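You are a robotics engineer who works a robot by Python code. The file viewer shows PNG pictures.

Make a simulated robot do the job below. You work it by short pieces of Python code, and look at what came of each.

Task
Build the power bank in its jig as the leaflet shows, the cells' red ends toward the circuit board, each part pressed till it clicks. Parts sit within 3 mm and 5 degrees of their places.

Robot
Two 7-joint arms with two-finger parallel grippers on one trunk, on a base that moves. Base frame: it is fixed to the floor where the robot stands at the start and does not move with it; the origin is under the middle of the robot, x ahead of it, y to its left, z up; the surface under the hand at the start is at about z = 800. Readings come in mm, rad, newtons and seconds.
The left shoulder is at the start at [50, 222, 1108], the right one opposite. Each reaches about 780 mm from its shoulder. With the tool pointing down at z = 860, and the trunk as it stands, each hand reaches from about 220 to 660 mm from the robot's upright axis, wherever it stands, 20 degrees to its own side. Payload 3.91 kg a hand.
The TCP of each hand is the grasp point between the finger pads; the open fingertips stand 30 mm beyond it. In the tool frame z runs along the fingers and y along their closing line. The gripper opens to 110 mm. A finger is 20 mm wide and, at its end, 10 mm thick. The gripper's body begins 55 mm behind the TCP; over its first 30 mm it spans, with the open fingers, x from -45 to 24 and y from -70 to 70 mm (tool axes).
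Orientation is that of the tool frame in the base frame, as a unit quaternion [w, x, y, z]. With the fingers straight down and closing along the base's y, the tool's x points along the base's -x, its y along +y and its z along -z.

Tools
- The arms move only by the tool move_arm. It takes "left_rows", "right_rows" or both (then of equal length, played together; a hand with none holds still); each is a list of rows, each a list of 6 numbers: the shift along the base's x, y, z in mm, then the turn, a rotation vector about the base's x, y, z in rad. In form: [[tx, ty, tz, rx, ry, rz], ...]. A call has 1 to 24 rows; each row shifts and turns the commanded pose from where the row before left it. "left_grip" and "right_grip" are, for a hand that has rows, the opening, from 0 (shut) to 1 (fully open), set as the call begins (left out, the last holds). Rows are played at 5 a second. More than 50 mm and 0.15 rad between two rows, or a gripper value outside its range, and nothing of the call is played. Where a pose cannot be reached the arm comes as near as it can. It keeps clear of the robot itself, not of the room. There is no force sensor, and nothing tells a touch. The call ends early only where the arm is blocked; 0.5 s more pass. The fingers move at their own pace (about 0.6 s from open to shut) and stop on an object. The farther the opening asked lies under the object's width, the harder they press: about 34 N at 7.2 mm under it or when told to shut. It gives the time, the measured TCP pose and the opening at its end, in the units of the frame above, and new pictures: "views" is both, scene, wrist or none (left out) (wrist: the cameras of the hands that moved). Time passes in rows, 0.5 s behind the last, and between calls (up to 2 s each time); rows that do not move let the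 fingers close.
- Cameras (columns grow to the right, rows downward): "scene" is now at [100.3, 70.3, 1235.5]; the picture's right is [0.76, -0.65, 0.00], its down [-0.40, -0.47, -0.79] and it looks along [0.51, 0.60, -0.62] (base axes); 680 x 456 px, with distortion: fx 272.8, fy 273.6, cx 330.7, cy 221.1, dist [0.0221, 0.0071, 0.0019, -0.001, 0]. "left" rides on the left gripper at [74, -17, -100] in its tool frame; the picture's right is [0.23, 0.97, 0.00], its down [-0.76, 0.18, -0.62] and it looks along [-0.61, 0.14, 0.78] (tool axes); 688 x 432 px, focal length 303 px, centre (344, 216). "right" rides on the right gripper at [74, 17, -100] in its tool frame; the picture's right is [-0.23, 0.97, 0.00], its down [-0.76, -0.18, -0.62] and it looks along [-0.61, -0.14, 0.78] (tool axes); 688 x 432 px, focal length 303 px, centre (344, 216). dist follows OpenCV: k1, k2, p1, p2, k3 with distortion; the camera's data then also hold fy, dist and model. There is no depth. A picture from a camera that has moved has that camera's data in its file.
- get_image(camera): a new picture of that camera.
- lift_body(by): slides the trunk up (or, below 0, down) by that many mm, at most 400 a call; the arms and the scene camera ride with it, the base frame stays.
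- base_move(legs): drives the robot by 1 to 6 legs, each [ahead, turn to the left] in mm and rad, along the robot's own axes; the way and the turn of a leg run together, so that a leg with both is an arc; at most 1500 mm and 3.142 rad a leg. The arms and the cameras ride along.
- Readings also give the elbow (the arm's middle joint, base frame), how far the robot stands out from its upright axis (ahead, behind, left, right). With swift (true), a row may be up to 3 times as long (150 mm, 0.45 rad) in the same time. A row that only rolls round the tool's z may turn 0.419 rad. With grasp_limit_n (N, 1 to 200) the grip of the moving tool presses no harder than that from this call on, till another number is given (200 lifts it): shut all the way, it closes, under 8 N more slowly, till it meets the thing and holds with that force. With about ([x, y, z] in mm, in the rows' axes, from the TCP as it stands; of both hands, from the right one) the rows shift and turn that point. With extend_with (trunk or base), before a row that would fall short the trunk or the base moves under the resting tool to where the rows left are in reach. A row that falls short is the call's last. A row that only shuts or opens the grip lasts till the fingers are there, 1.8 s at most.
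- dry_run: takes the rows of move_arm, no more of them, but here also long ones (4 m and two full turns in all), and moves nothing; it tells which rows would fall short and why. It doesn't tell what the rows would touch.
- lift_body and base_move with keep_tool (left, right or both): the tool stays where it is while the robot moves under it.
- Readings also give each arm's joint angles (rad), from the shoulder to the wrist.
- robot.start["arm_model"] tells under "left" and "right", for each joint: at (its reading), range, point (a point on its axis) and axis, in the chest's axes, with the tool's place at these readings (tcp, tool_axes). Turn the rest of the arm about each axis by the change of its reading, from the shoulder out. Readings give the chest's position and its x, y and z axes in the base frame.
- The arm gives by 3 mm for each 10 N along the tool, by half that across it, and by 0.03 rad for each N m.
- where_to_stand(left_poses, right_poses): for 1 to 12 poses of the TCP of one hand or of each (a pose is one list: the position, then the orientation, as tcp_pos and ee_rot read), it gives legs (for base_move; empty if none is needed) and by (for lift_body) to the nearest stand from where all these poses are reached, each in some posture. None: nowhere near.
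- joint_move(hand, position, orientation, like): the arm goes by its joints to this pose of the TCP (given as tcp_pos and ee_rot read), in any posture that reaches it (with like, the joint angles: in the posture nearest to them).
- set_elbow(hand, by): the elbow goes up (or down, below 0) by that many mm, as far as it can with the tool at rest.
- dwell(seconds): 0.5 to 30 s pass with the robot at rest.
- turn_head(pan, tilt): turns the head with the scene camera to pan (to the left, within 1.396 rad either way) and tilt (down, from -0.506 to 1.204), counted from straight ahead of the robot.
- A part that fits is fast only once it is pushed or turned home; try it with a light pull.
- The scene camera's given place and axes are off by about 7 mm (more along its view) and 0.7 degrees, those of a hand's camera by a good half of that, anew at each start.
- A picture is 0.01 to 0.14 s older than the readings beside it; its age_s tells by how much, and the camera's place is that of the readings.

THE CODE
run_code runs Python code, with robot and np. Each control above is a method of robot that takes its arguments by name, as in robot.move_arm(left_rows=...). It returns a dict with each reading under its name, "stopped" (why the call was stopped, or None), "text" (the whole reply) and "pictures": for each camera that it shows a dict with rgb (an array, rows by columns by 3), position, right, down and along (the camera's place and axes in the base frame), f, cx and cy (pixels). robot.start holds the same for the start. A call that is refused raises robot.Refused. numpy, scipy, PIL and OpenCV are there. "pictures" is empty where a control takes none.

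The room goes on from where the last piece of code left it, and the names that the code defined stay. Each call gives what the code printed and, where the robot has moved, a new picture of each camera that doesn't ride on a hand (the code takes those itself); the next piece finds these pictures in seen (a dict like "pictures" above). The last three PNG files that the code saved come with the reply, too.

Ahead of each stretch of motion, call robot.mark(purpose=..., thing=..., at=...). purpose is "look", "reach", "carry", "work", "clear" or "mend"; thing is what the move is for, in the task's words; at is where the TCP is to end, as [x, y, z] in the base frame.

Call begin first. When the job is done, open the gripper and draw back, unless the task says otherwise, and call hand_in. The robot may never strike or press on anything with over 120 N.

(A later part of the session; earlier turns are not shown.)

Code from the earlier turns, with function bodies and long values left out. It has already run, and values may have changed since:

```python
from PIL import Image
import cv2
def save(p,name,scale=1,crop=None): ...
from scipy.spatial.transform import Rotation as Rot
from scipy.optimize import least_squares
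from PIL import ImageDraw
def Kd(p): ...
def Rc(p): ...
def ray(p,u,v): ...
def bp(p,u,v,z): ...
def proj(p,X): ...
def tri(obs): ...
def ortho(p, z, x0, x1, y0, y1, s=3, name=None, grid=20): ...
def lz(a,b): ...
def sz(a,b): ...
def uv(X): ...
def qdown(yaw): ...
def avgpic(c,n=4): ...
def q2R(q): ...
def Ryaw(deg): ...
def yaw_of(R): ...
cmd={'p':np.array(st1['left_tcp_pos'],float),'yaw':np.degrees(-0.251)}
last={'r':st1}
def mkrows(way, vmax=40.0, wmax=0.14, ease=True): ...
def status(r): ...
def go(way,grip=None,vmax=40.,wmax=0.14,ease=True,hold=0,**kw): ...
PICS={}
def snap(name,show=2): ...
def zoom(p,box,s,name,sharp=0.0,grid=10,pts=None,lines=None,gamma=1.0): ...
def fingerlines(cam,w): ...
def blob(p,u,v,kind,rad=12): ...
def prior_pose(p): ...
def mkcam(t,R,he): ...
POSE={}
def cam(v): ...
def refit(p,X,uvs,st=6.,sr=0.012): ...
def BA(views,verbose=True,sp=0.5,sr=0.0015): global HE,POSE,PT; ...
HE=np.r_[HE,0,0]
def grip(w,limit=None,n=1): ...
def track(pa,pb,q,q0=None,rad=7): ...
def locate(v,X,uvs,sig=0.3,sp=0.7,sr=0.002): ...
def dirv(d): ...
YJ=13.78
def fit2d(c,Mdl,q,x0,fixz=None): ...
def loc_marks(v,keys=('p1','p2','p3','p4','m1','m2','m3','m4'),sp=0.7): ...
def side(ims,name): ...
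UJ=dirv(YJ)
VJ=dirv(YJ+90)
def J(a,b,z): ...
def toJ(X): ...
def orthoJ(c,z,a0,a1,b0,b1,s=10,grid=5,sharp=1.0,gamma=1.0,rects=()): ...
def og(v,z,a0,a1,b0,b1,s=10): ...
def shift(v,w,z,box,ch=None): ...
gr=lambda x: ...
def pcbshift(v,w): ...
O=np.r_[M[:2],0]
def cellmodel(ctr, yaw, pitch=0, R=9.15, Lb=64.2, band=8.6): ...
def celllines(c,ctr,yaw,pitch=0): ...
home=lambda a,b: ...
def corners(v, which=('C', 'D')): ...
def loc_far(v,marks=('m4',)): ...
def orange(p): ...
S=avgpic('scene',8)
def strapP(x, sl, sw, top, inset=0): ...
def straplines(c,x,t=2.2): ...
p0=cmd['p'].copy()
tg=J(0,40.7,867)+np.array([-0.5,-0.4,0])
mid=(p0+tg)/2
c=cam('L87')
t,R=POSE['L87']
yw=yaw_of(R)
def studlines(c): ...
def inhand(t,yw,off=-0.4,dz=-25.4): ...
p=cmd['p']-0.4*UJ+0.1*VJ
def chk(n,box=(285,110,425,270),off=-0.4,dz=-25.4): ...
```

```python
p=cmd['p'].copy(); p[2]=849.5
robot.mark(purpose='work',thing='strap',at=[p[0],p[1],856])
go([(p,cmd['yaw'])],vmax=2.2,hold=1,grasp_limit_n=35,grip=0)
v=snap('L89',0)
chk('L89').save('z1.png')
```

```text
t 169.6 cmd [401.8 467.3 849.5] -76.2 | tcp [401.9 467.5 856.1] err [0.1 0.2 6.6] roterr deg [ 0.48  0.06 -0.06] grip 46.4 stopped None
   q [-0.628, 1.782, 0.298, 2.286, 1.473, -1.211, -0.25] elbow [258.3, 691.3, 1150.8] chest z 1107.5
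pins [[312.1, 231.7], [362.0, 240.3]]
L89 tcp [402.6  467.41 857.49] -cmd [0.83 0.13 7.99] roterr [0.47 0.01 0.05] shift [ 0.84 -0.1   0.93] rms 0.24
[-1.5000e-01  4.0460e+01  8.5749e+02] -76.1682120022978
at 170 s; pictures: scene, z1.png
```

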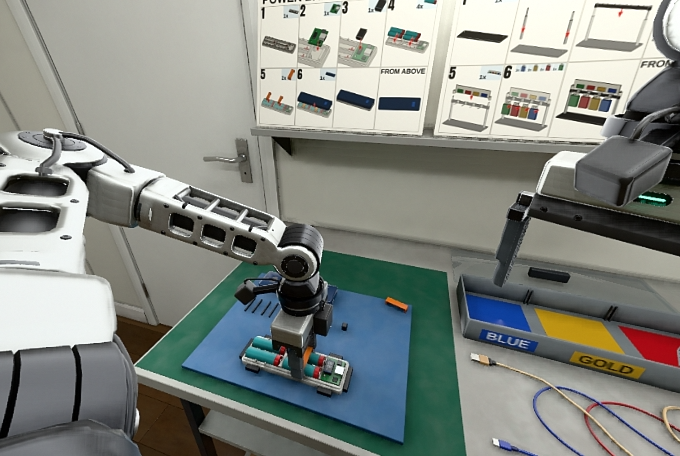

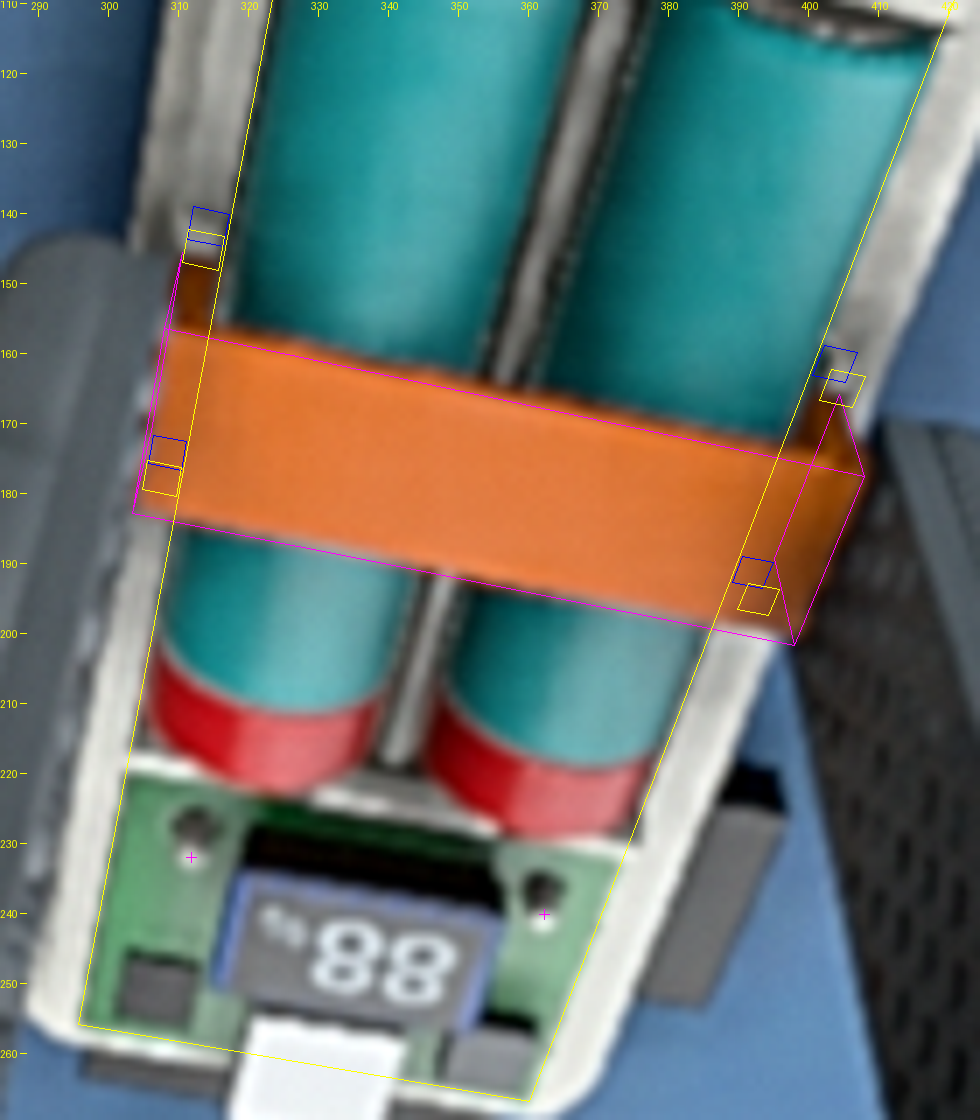

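```python
p=cmd['p'].copy(); p[2]=855.5
robot.mark(purpose='work',thing='strap',at=[p[0],p[1],866])
go([(p,cmd['yaw'])],vmax=3,hold=1,grasp_limit_n=3,grip=0)
v=snap('L90',0)
p=p.copy(); p[2]=860.5
go([(p,cmd['yaw'])],vmax=2)
v=snap('L91',0)
side([chk('L90').resize((700,800)),chk('L91').resize((700,800))],'z1.png')
```

```text
t 170.2 cmd [401.8 467.3 855.5] -76.2 | tcp [403.7 467.  854.5] err [ 1.9 -0.3 -1. ] roterr deg [-0.25  0.05 -0.13] grip 47.5 stopped None
   q [-0.621, 1.766, 0.29, 2.288, 1.468, -1.21, -0.258] elbow [258.7, 694.2, 1147.9] chest z 1107.3
t 171.3 cmd [401.8 467.3 860.5] -76.2 | tcp [403.9 467.8 859.8] err [ 2.1  0.5 -0.7] roterr deg [-0.23 -0.11 -0.13] grip 47.5 stopped None
   q [-0.597, 1.752, 0.29, 2.293, 1.477, -1.234, -0.265] elbow [256.6, 697.7, 1145.5] chest z 1107.6
pins [[311.7, 234.0], [362.4, 242.7]]
L90 tcp [402.89 467.12 854.43] -cmd [ 1.12 -0.16 -1.07] roterr [-0.16  0.03 -0.05] shift [-0.21  0.3   0.18] rms 0.24
[6.0000e-02 4.0110e+01 8.5443e+02] -76.26738779760028
pins [[311.3, 236.1], [362.4, 244.9]]
L91 tcp [402.2  468.81 854.8 ] -cmd [ 0.43  1.53 -5.7 ] roterr [-0.09 -0.03 -0.06] shift [-1.    0.83 -4.96] rms 0.28
[-2.000e-01  4.192e+01  8.548e+02] -76.28257187505535
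at 171 s; pictures: scene, z1.png
```

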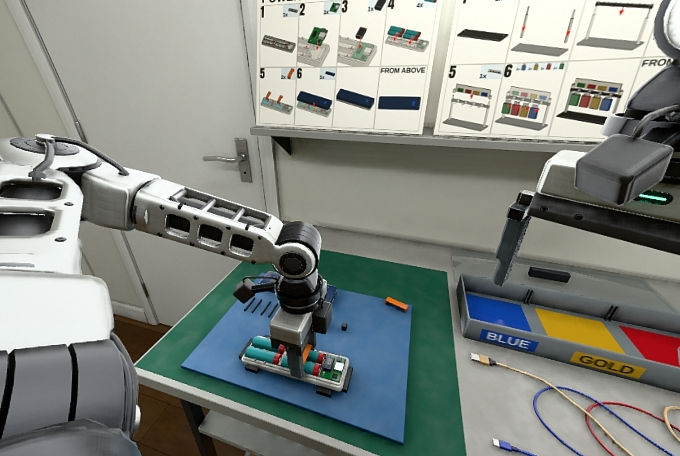

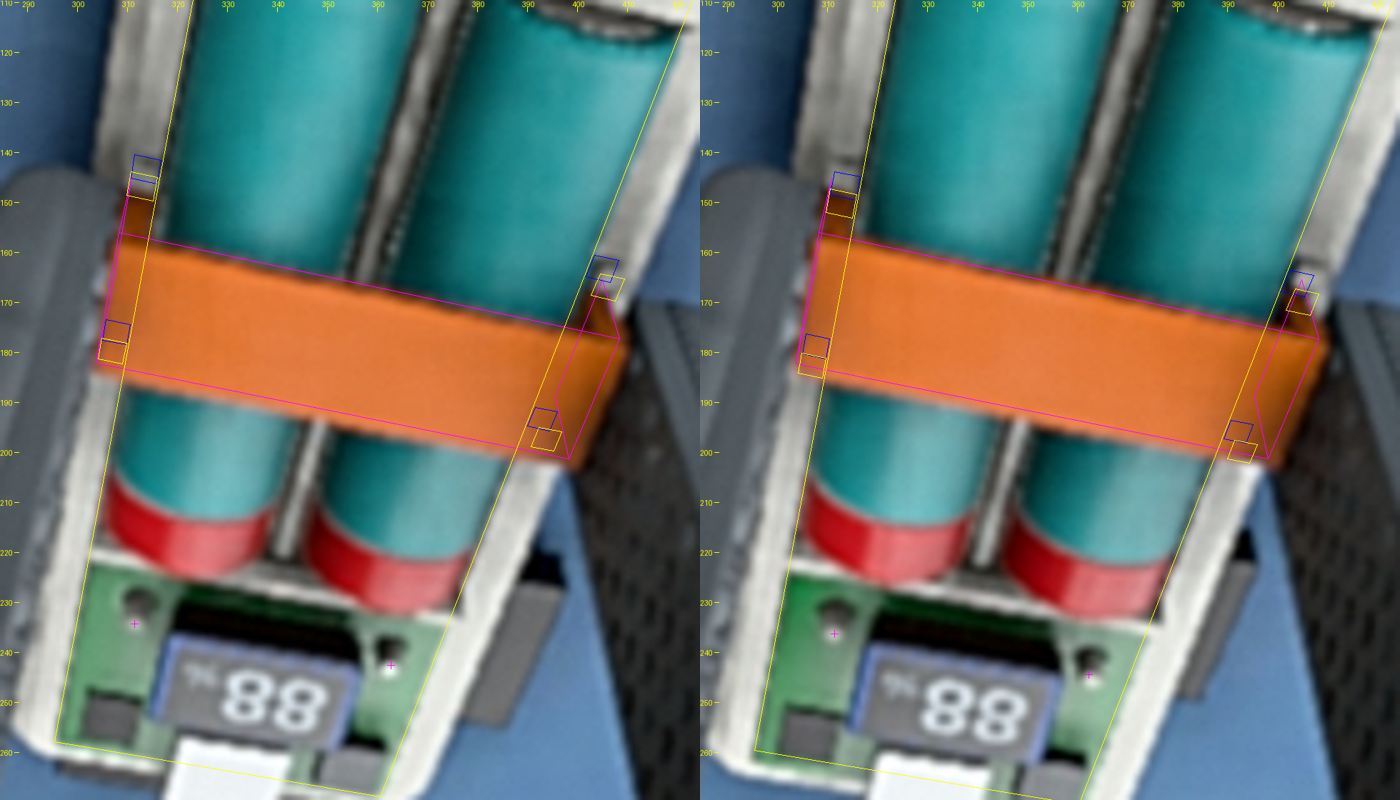

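```python
p=cmd['p'].copy(); p[2]=854.6
robot.mark(purpose='work',thing='strap',at=[p[0],p[1],855])
go([(p,cmd['yaw'])],vmax=2)
v=snap('L92',0)
side([zoom(PICS[k],(280,0,500,290),2.2,None,sharp=1) for k in('L90','L91','L92')],'z1.png')
for k in('L91','L92'):
    print(k,(track(PICS['L90'],PICS[k],[(312,233),(362,241),(385,252),(394,226),(470,14),(450,36),(338,6),(500,190)])-np.array([(312,233),(362,241),(385,252),(394,226),(470,14),(450,36),(338,6),(500,190)])).round(1).tolist())
```

```text
t 172.0 cmd [401.8 467.3 854.6] -76.2 | tcp [401.9 467.6 857.9] err [0.1 0.3 3.3] roterr deg [ 0.02 -0.16 -0.13] grip 47.5 stopped None
   q [-0.611, 1.765, 0.291, 2.29, 1.475, -1.22, -0.262] elbow [257.0, 692.2, 1147.6] chest z 1107.8
L91 [[-0.7, 2.1], [0.0, 2.1], [6.4, -13.4], [1.4, -3.2], [-4.0, 1.2], [-2.5, -0.5], [0.1, 0.0], [-4.8, -3.8]]
L92 [[-0.6, 1.9], [-0.1, 2.0], [3.5, -6.3], [1.2, -2.2], [-3.5, 2.2], [-1.9, -0.3], [0.1, -0.1], [-2.8, -3.9]]
at 172 s; pictures: scene, z1.png
```

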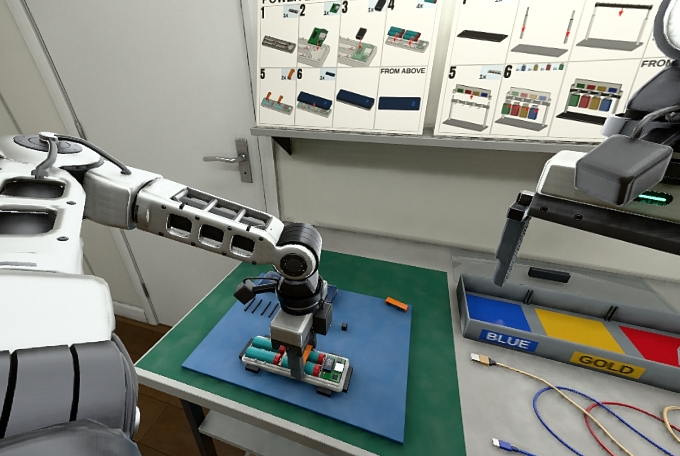

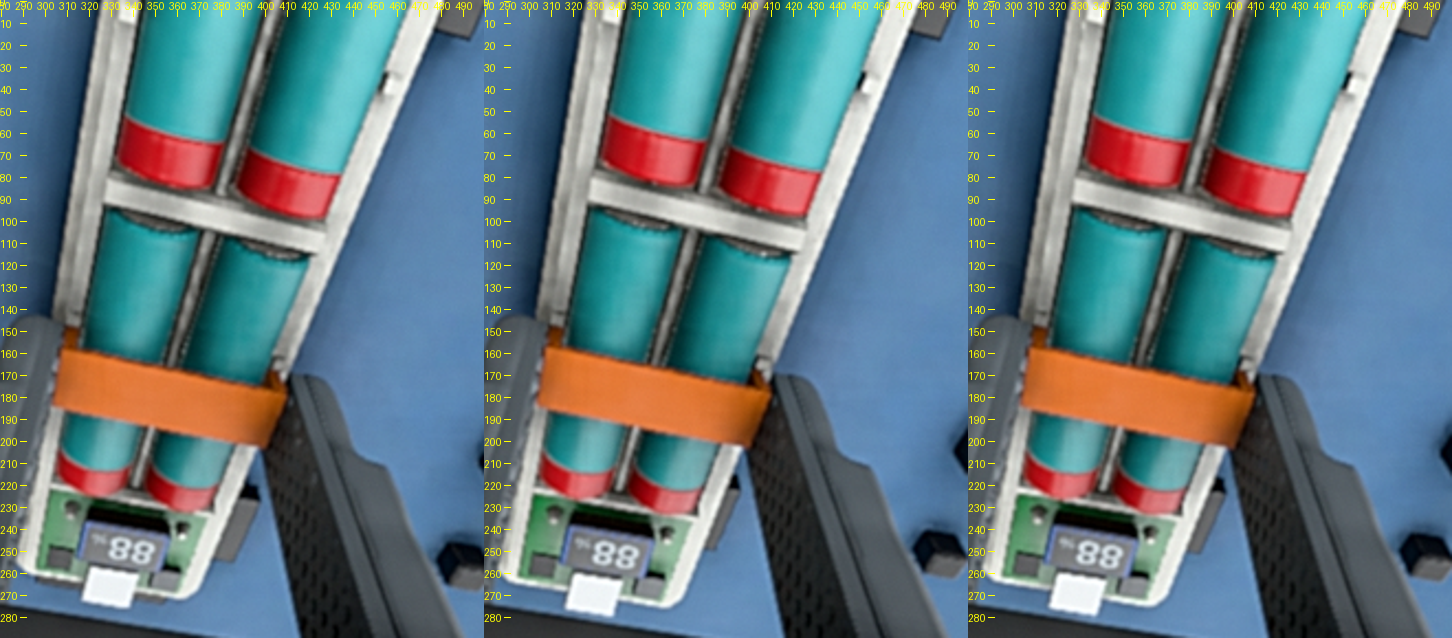

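```python
S2=avgpic('scene',8)
side([zoom(S,(230,330,370,415),5,None,sharp=1.2),zoom(S2,(230,330,370,415),5,None,sharp=1.2)],'z1.png')
side([zoom(PICS[k],(280,195,410,295),5.4,None,sharp=1) for k in('L90','L92')],'z2.png')
save(PICS['L92'],'z3.png',2)
```

```text
at 172 s; pictures: z1.png, z2.png, z3.png
```

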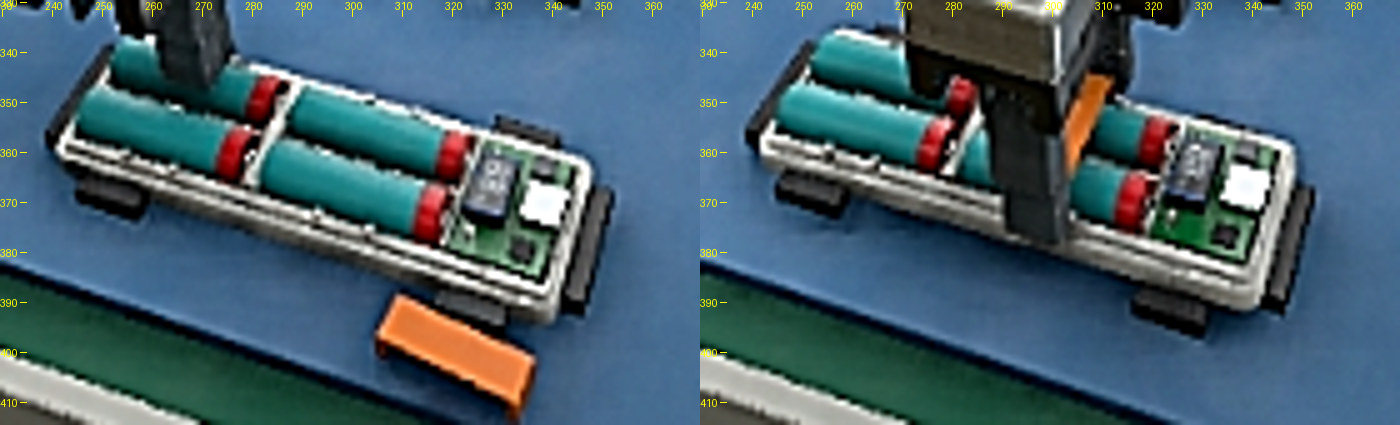

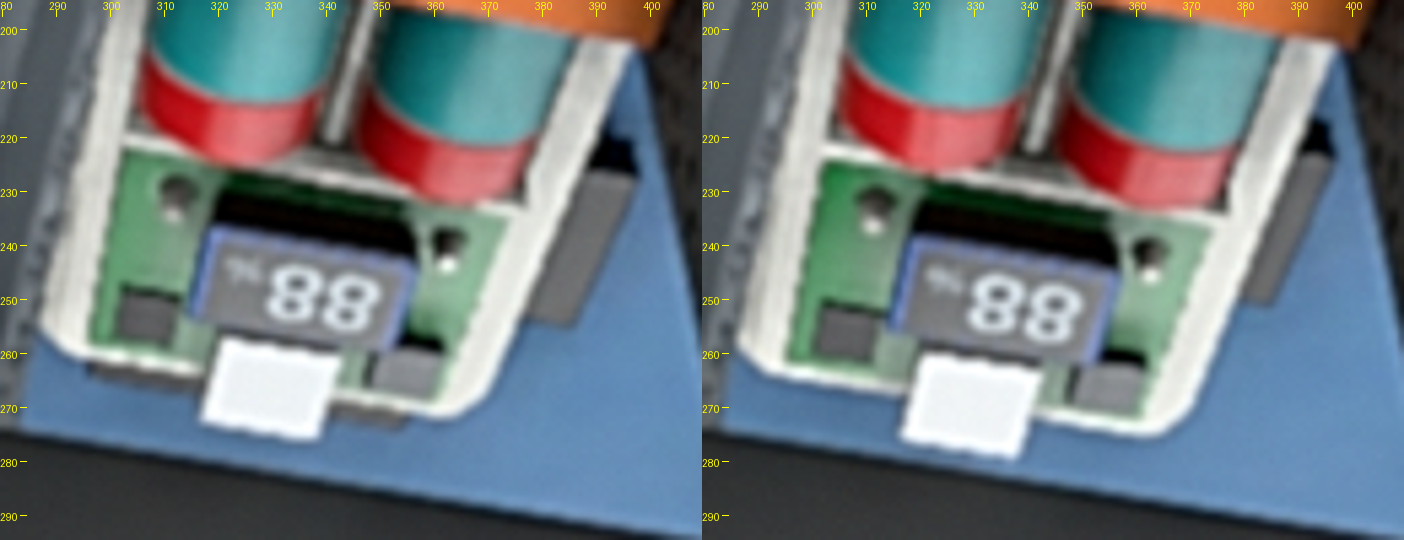

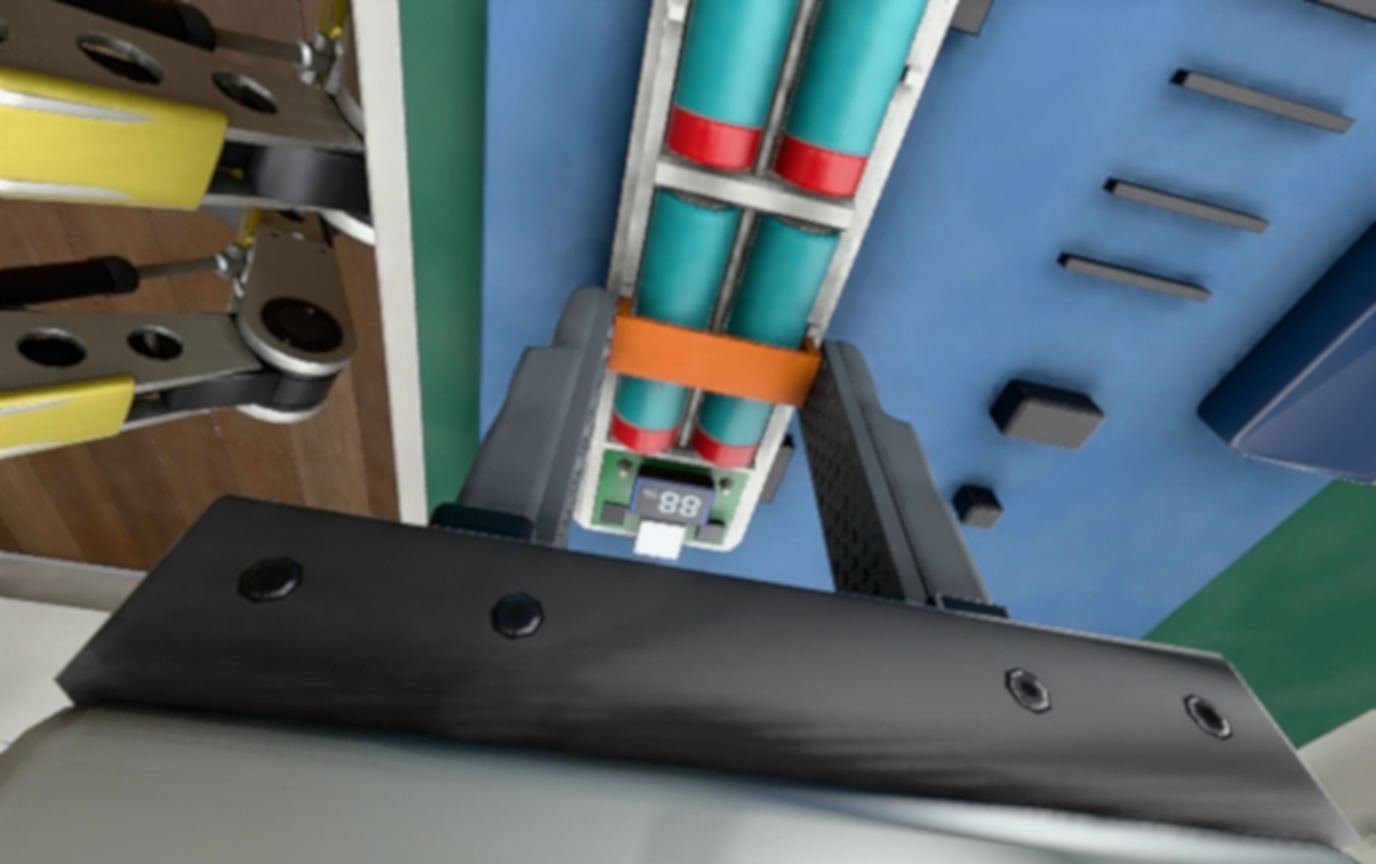

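```python
ref='L90'; c0=cam(ref)
g0=cv2.cvtColor(PICS[ref]['rgb'],cv2.COLOR_RGB2GRAY)
fx=[((595,38),812),((560,94),812),((536,133),812),((607,150),812),((637,116),812),((679,64),812),((500,208),815),((553,211),815),((543,227),815),((512,193),809.5),((484,259),818),((498,264),818),((490,17),815),((388,254),815),((397,227),815),((603,209),809.5)]
sh=[((311.7,234),826.7),((362.4,242.7),826.4),((338,6),824.3),((454,37),824.3),((329,87),822.9),((425,106),822.9),((377,96),822.9),((407,165),824.3),((317,273),828),((339,275),828),((321,257),828),((319,236),830.5),((357,243),830.5),((303,248),824),((297,257),822.4),((303,222),822.4),((375,233),822.4)]
def pose_from(n,pts,x0=None):
    q=np.array([p for p,z in pts],float); X=np.array([bp(c0,*p,z) for p,z in pts])
    q2=track(PICS[ref],PICS[n],q,rad=6)
    t0,R0=POSE[ref]
    mk=lambda x:(t0+x[:3],Rot.from_rotvec(x[3:])*R0)
    s=least_squares(lambda x:np.r_[((proj(mkcam(*mk(x),HE),X)-q2)/0.25).ravel(),x[3:]/0.03],np.zeros(6),loss='cauchy')
    print(n,'shift',toJ(O+s.x[:3]).round(2),'rot(a,b,z) deg',np.degrees([s.x[3:]@UJ,s.x[3:]@VJ,s.x[5]]).round(2),'res',np.abs(proj(mkcam(*mk(s.x),HE),X)-q2).max(1).round(1))
    return mk(s.x)
def shell_pose(n):
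    tw,Rw=pose_from(n,fx); ts,Rs=pose_from(n,sh)
    Rr=Rw*Rs.inv(); T=lambda X: Rr.apply(X-ts)+tw
    for a,b in[(26,-10),(-26,-10),(0,-32),(0,41),(26,125),(-26,125),(0,150)]:
        X=J(a,b,809.5); print((a,b),(toJ(T(X))-toJ(X)).round(2))
    return T
for n in('L88','L91','L92'): shell_pose(n)
```

```text
L88 shift [-0.5   0.97  3.62] rot(a,b,z) deg [ 0.22 -0.34  0.11] res [0.2 0.  0.3 0.4 0.1 0.1 0.3 0.2 0.9 0.4 0.3 0.  1.  3.2 0.1 0.5]
L88 shift [0.17 0.55 4.16] rot(a,b,z) deg [0.14 0.13 0.05] res [0.1 0.2 0.1 0.1 0.  0.8 0.6 0.7 0.4 0.  0.2 0.2 0.1 0.2 0.1 0.4 0.3]
(26, -10) [-0.22  0.52 -0.4 ]
(-26, -10) [-0.21  0.46 -0.82]
(0, -32) [-0.19  0.49 -0.64]
(0, 41) [-0.27  0.49 -0.54]
(26, 125) [-0.36  0.52 -0.22]
(-26, 125) [-0.36  0.46 -0.64]
(0, 150) [-0.38  0.49 -0.4 ]
L91 shift [-0.19  0.41  5.12] rot(a,b,z) deg [ 0.15 -0.24  0.02] res [0.2 0.1 0.  0.3 0.2 0.  0.5 0.4 0.9 0.3 0.3 0.7 0.5 0.2 0.6 0.2]
L91 shift [ 0.06 -1.25  0.16] rot(a,b,z) deg [ 2.67  0.1  -0.01] res [0.6 0.1 0.1 0.2 0.  0.6 1.4 0.  1.1 0.2 0.1 0.3 0.2 0.1 0.5 0.3 0.2]
(26, -10) [ 0.02 -0.27  7.31]
(-26, -10) [ 0.03 -0.29  7.  ]
(0, -32) [ 0.03 -0.26  8.12]
(0, 41) [ 0.01 -0.33  4.91]
(26, 125) [-0.01 -0.4   1.38]
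(-26, 125) [-0.01 -0.42  1.07]
(0, 150) [-0.01 -0.43  0.12]
L92 shift [-0.43  0.13  3.81] rot(a,b,z) deg [ 0.19 -0.33 -0.  ] res [0.1 0.  0.1 0.3 0.2 0.1 0.3 0.3 0.5 0.1 0.  0.3 0.7 0.1 0.9 0.5]
L92 shift [ 0.12 -0.99 -0.09] rot(a,b,z) deg [ 2.14  0.19 -0.01] res [0.3 0.2 0.2 0.1 0.1 0.8 1.5 0.1 0.9 0.2 0.  0.4 0.1 0.1 0.5 0.2 0.3]
(26, -10) [-0.15 -0.37  5.83]
(-26, -10) [-0.15 -0.37  5.36]
(0, -32) [-0.16 -0.36  6.34]
(0, 41) [-0.14 -0.4   3.86]
(26, 125) [-0.13 -0.45  1.24]
(-26, 125) [-0.12 -0.45  0.77]
(0, 150) [-0.12 -0.46  0.16]
at 172 s; pictures: none, as the robot has not moved
```

```python
p0=cmd['p'].copy()
robot.mark(purpose='mend',thing='shell',at=[p0[0],p0[1],855])
a=p0+0.7*VJ; a[2]=858.2
b=p0+1.8*VJ; b[2]=858.2
c_=p0+1.5*VJ; c_[2]=856.2
d=p0+0.3*VJ; d[2]=854.0
go([(a,cmd['yaw']),(b,cmd['yaw']),(c_,cmd['yaw']),(d,cmd['yaw'])],vmax=1.3,grasp_limit_n=10,grip=0)
v=snap('L93',0)
T=shell_pose('L93')
side([zoom(PICS[k],(280,195,410,295),5.4,None,sharp=1) for k in('L90','L93')],'z2.png')
```

```text
t 174.1 cmd [401.7 467.6 854. ] -76.2 | tcp [403.  466.7 855.5] err [ 1.3 -0.9  1.5] roterr deg [-0.07 -0.09 -0.13] grip 47.0 stopped None
   q [-0.618, 1.768, 0.286, 2.288, 1.466, -1.208, -0.258] elbow [258.4, 693.3, 1148.3] chest z 1107.6
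L93 shift [0.05 0.39 0.59] rot(a,b,z) deg [ 0.18 -0.12 -0.05] res [0.1 0.1 0.  0.2 0.1 0.1 0.1 0.1 0.6 0.  0.2 0.1 0.  0.6 0.1 0.1]
L93 shift [ 0.51 -0.32  0.56] rot(a,b,z) deg [ 0.08 -0.01  0.07] res [0.3 0.2 0.3 0.1 0.2 0.4 1.8 0.2 0.3 0.2 0.2 0.3 0.2 0.3 0.1 0.1 0.5]
(26, -10) [-0.48  0.74 -0.01]
(-26, -10) [-0.48  0.85 -0.11]
(0, -32) [-0.53  0.8  -0.09]
(0, 41) [-0.37  0.8   0.03]
(26, 125) [-0.19  0.74  0.23]
(-26, 125) [-0.19  0.85  0.13]
(0, 150) [-0.14  0.79  0.22]
at 174 s; pictures: scene, z2.png
```

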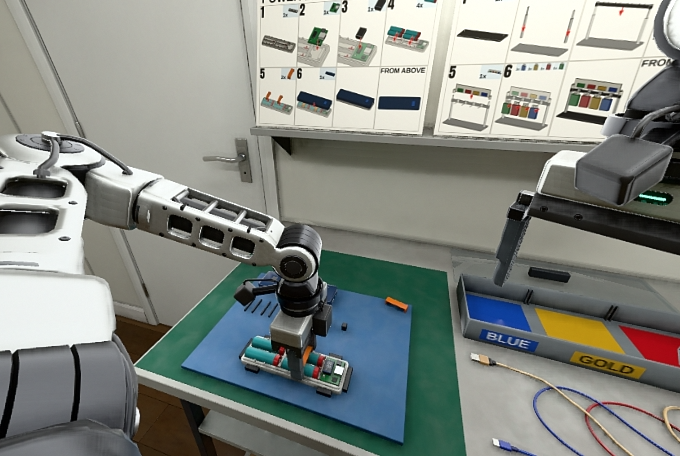

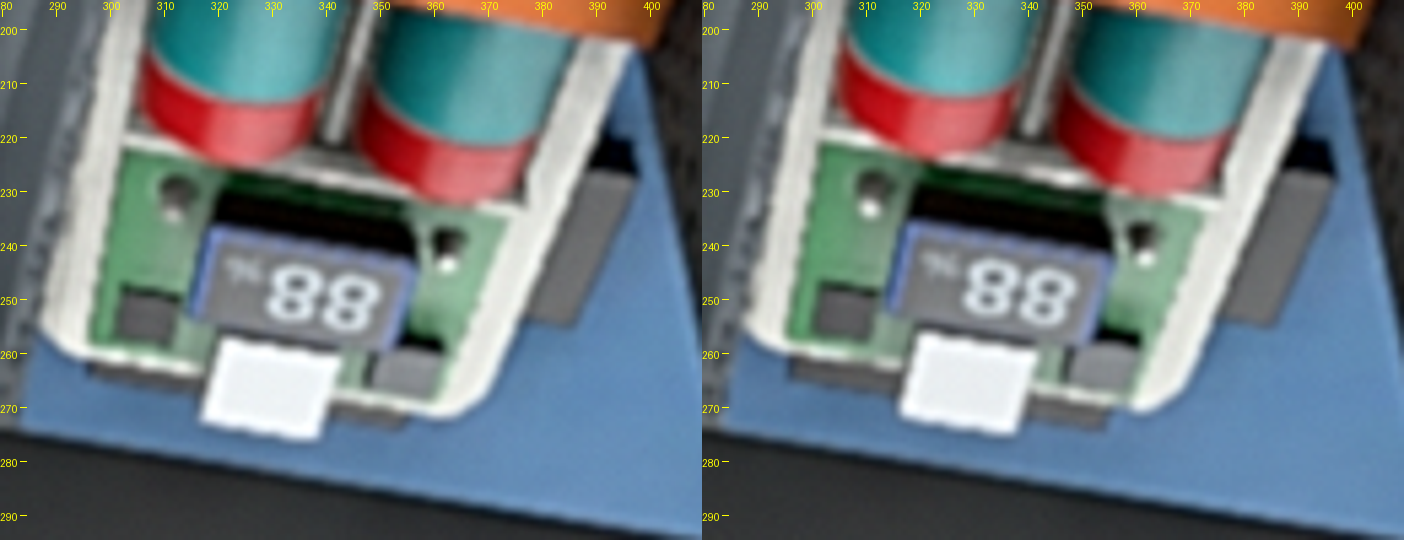

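```python
def grid_(ims,n,name):
    w,h=ims[0].size; G=Image.new('RGB',(w*n,h*int(np.ceil(len(ims)/n))))
    for i,im in enumerate(ims): G.paste(im,((i%n)*w,(i//n)*h))
    G.save(name)
def lab(k,box,s):
    im=zoom(PICS[k],box,s,None,sharp=1,grid=0); ImageDraw.Draw(im).text((5,5),'%s cmd %.1f tcp %.1f w %.1f'%(k,PICS[k]['cmd'][0][2],PICS[k]['r']['left_tcp_pos'][2],PICS[k]['r']['left_grip_width']),fill=(255,255,0)); return im
grid_([lab(k,(270,80,420,230),3.1) for k in('L9','L10','L11','L12','L13','L14')],3,'z1.png')
grid_([lab(k,(270,80,420,230),3.1) for k in('L18','L19','L20','L21','L24','L25')],3,'z2.png')
grid_([lab(k,(270,80,420,230),3.1) for k in('L34','L35','L36','L37','L38','L39')],3,'z3.png')
```

```text
at 174 s; pictures: z1.png, z2.png, z3.png
```

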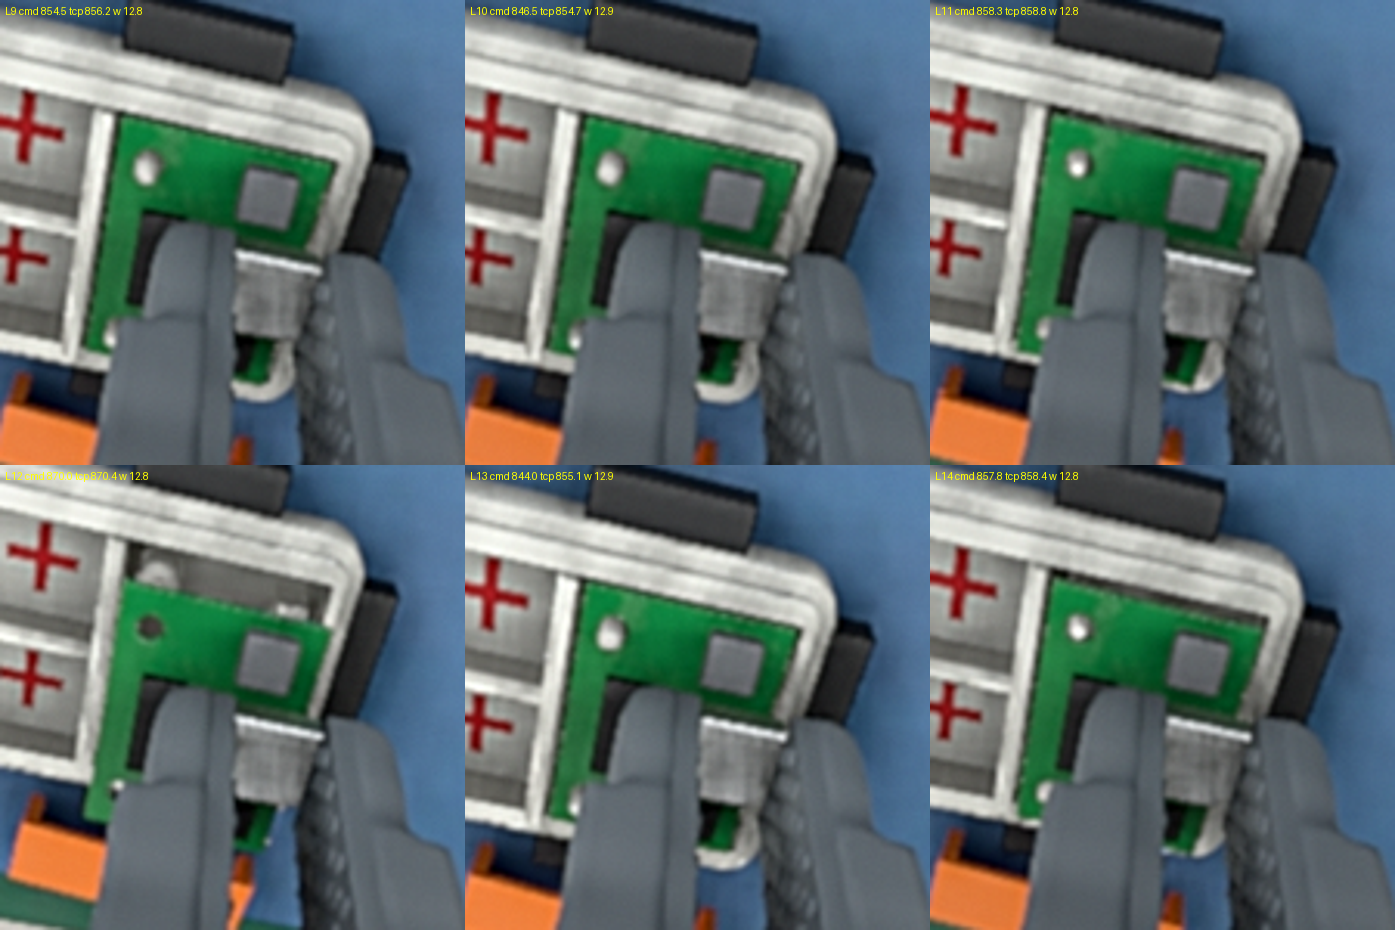

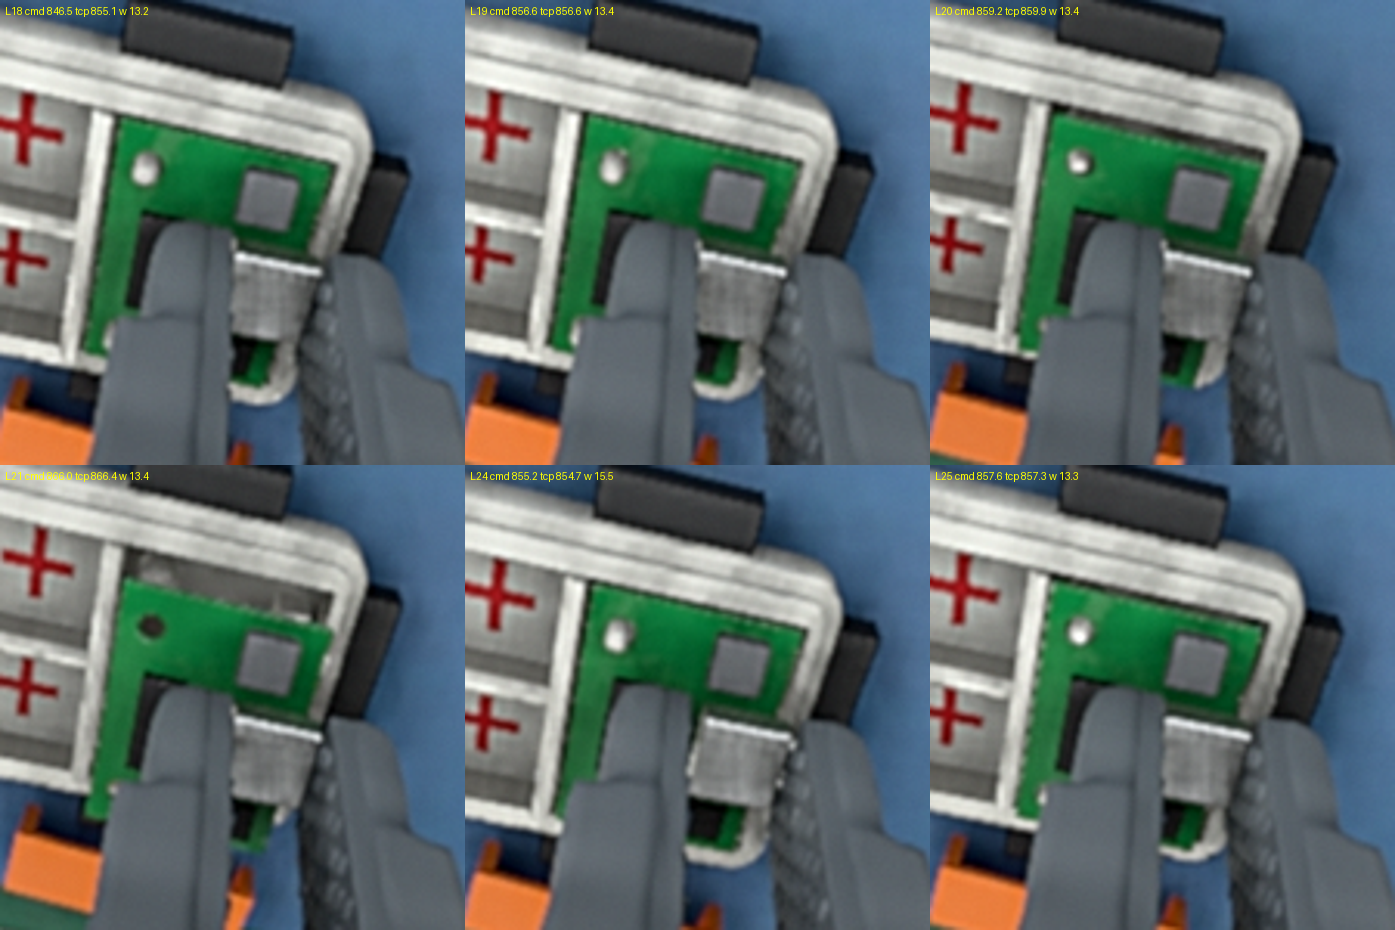

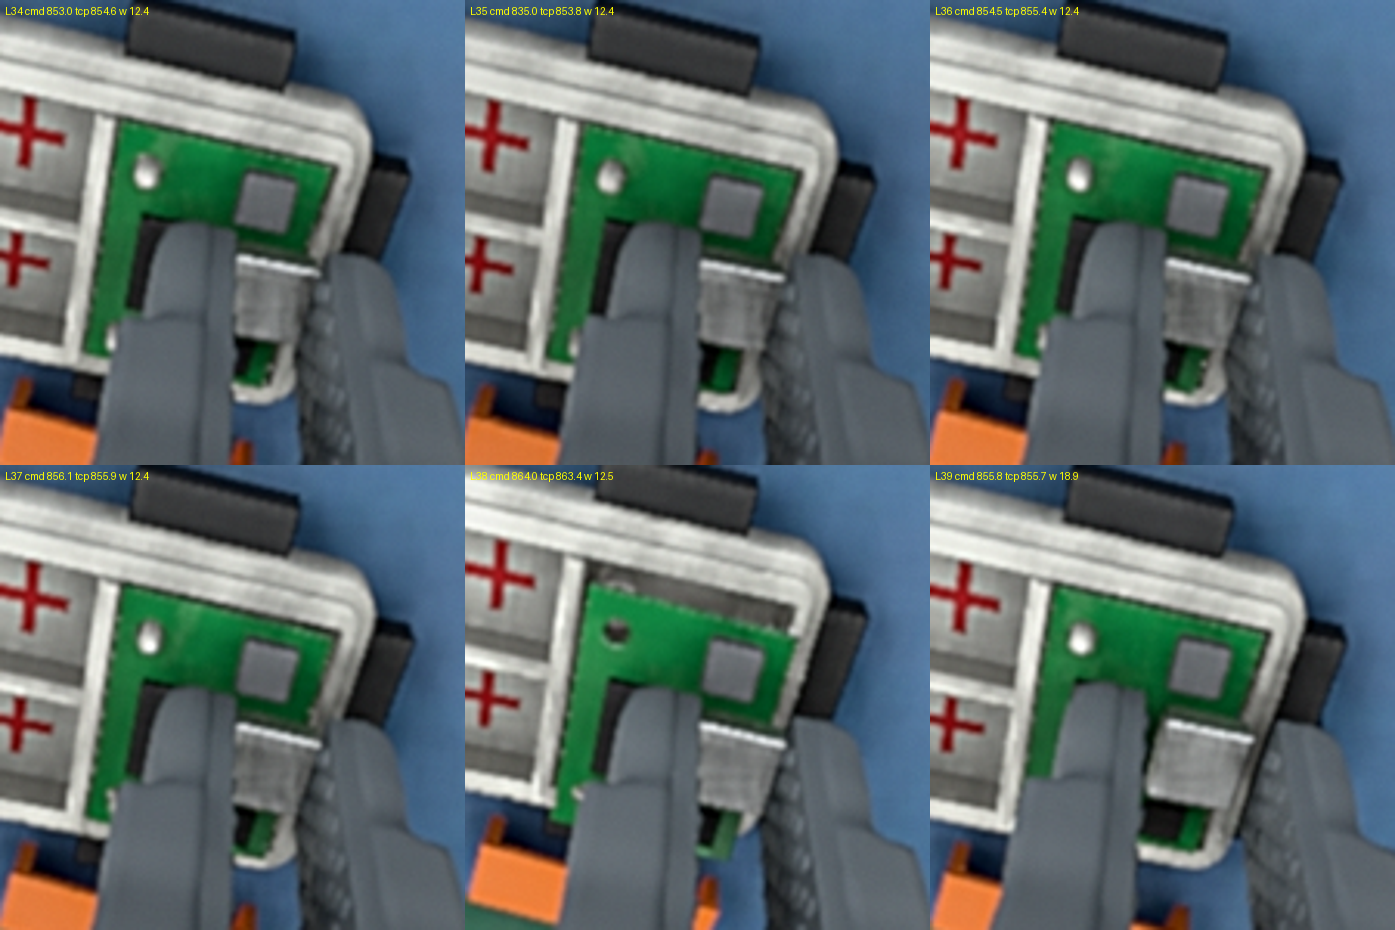

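```python
def boxof(c,pts,m=6):
    q=proj(c,pts); x0,y0=np.floor(q.min(0)-m).astype(int); x1,y1=np.ceil(q.max(0)+m).astype(int); return (max(x0,0),max(y0,0),min(x1,688),min(y1,432))
bay=[J(a,b,z) for a in(-27,27) for b in(-33,12) for z in(810,828)]
ims=[]
for k in('L2','L3','L4','L5','L7','L12'):
    c=cam(k); b=boxof(c,bay); print(k,b)
    if b[2]>b[0] and b[3]>b[1]:
        ims.append((k,zoom(c,b,min(690/(b[2]-b[0]),690/(b[3]-b[1])),None,sharp=1.2,gamma=1.2)))
side([i for k,i in ims[:2]],'z1.png'); side([i for k,i in ims[2:4]],'z2.png'); side([i for k,i in ims[4:]] or [ims[0][1]],'z3.png')
```

```text
L2 (np.int64(290), 0, np.int64(388), np.int64(115))
L3 (np.int64(420), 0, np.int64(614), np.int64(162))
L4 (np.int64(404), 0, np.int64(653), np.int64(9))
L5 (np.int64(476), 0, 688, np.int64(160))
L7 (np.int64(280), np.int64(75), np.int64(405), np.int64(215))
L12 (np.int64(278), np.int64(74), np.int64(401), np.int64(212))
at 174 s; pictures: z1.png, z2.png, z3.png
```

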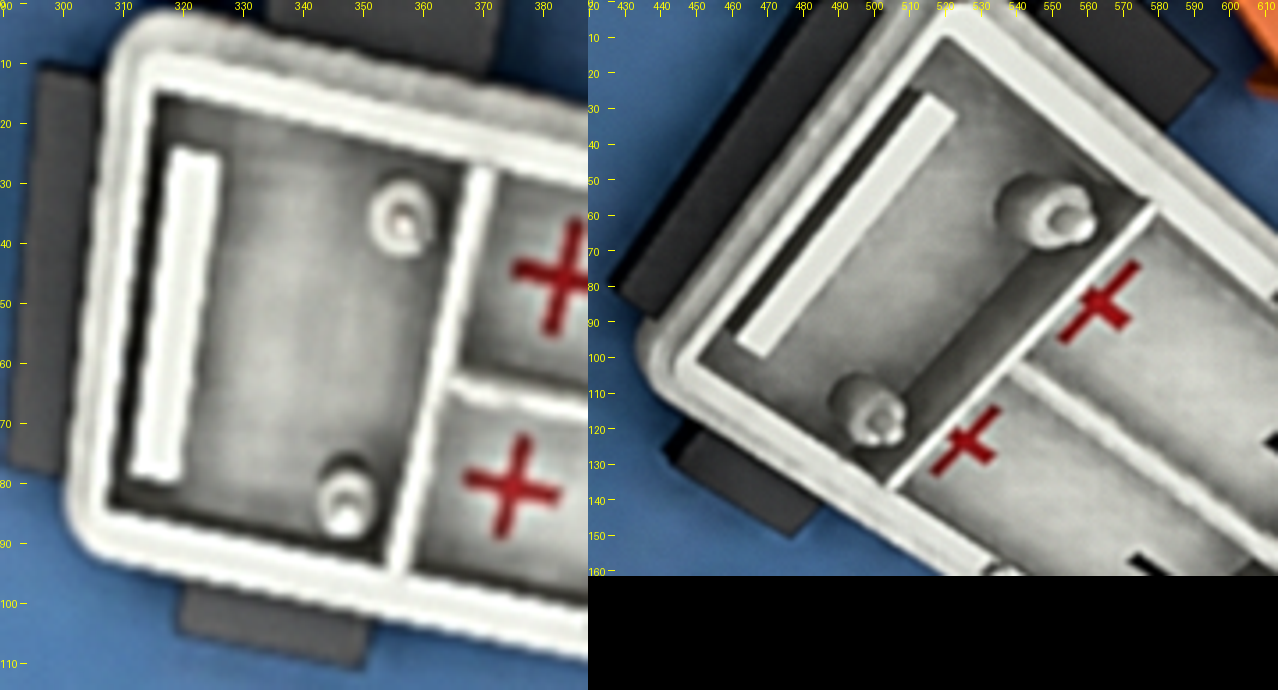

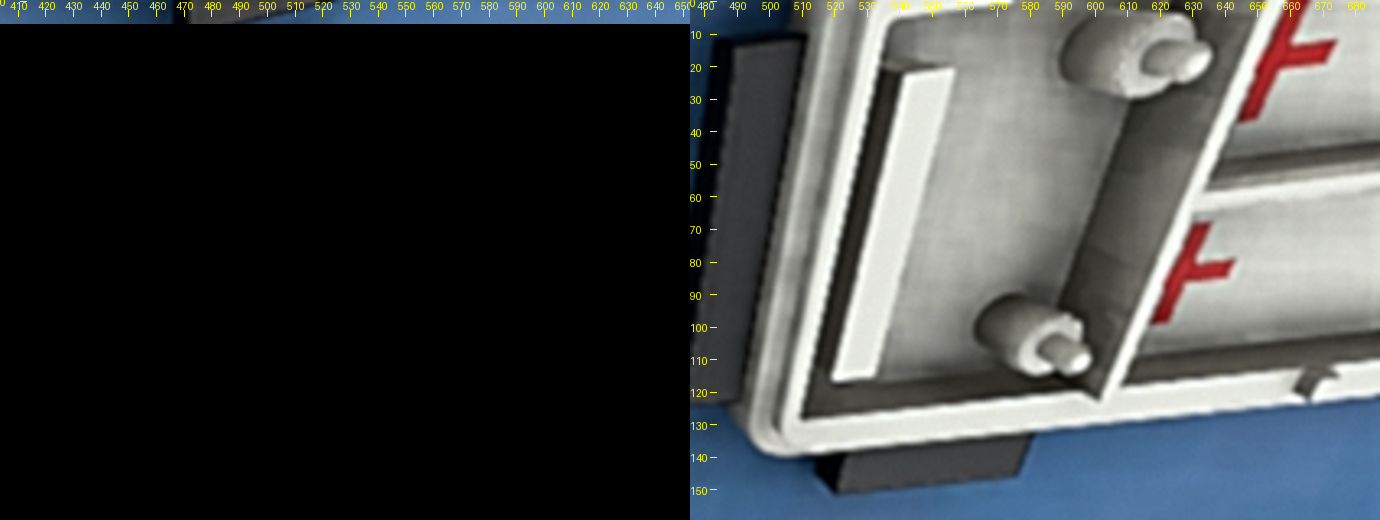

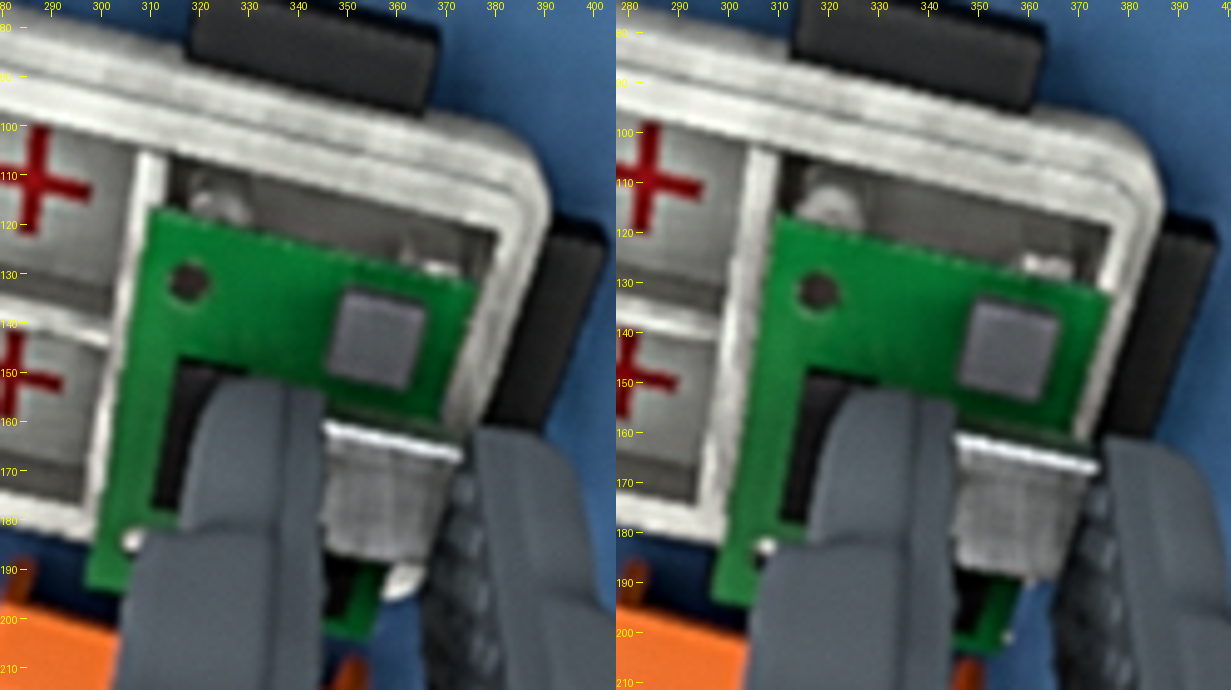

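```python
for n,uv in (('L85',(357.0,222.5)),('L86',(357.9,240.2))):
    pass
ims=[]
for k in('L85','L39','L48','L88','L3','L5'):
    z=822.3 if k not in('L3','L5') else 820.7
    im=orthoJ(cam(k),z,-26,26,-33,11,s=10,grid=5,sharp=1.2,gamma=1.0); ImageDraw.Draw(im).text((30,20),k,fill=(255,0,0)); ims.append(im)
grid_(ims,3,'z1.png')
```

```text
at 174 s; pictures: z1.png
```

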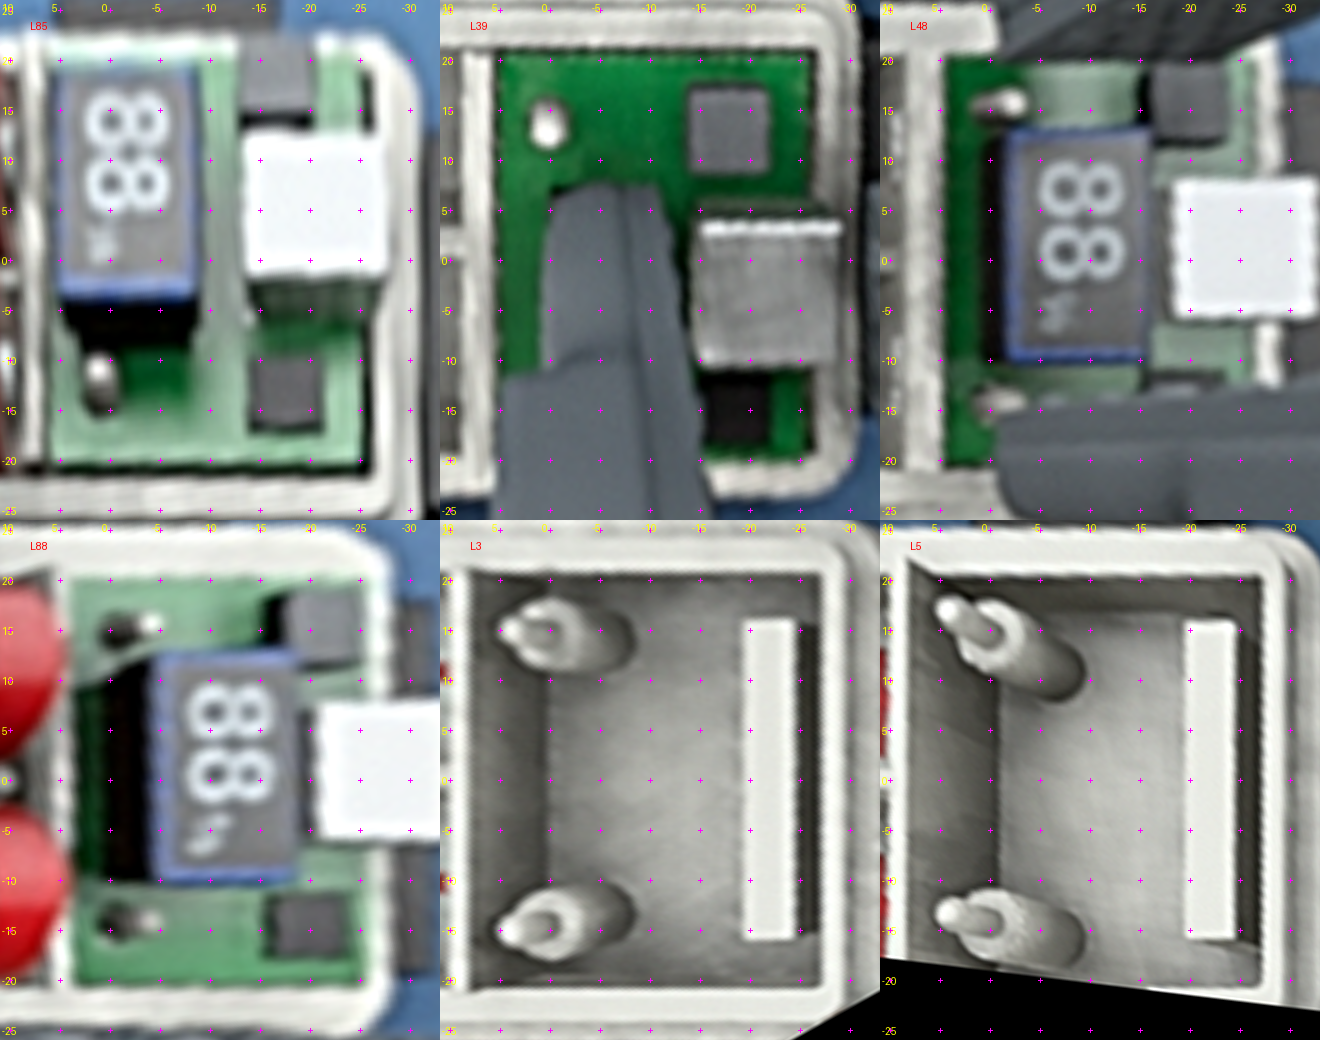

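```python
for k in('L56','L57','L58','L59','L60','L61','L62','L63','L64','L65'):
    p=PICS[k]; r=p['r']; print(k,'cmd',toJ(p['cmd'][0]).round(1),'tcp z',r['left_tcp_pos'][2],'pose',toJ(POSE[k][0]).round(1),'w',r['left_grip_width'])
save(PICS['L64'],'z1.png',2); save(PICS['L65'],'z2.png',2)
d=np.clip(128+2*(PICS['L65']['rgb'].astype(float)-PICS['L64']['rgb']),0,255).astype(np.uint8); Image.fromarray(d).resize((1376,864),Image.BICUBIC).save('z3.png')
```

```text
L56 cmd [-11.1  41.  866. ] tcp z 865.6 pose [-11.5  41.8 866.5] w 17.4
L57 cmd [-10.8  41.4 855.6] tcp z 856.5 pose [-10.6  41.8 856.5] w 17.4
L58 cmd [-10.8  41.4 855.6] tcp z 856.5 pose [-10.6  41.8 856.6] w 23.5
L59 cmd [-11.3  41.  868. ] tcp z 868.6 pose [-11.   41.4 869.2] w 23.5
L60 cmd [-11.2  39.7 860. ] tcp z 860.8 pose [-11.   39.9 862.5] w 0.0
L61 cmd [-11.2  39.7 852.5] tcp z 858.7 pose [-11.4  39.7 859.5] w 0.0
L62 cmd [-11.4  62.7 863.5] tcp z 862.6 pose [-11.9  63.4 863.8] w 23.0
L63 cmd [-11.4  62.7 852. ] tcp z 852.5 pose [-11.3  63.6 852.9] w 23.0
L64 cmd [-11.4  62.7 851.3] tcp z 851.0 pose [-10.8  62.3 852.1] w 17.1
L65 cmd [-11.4  62.7 854.3] tcp z 853.0 pose [-11.1  62.7 853.3] w 17.1
at 174 s; pictures: z1.png, z2.png, z3.png
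```

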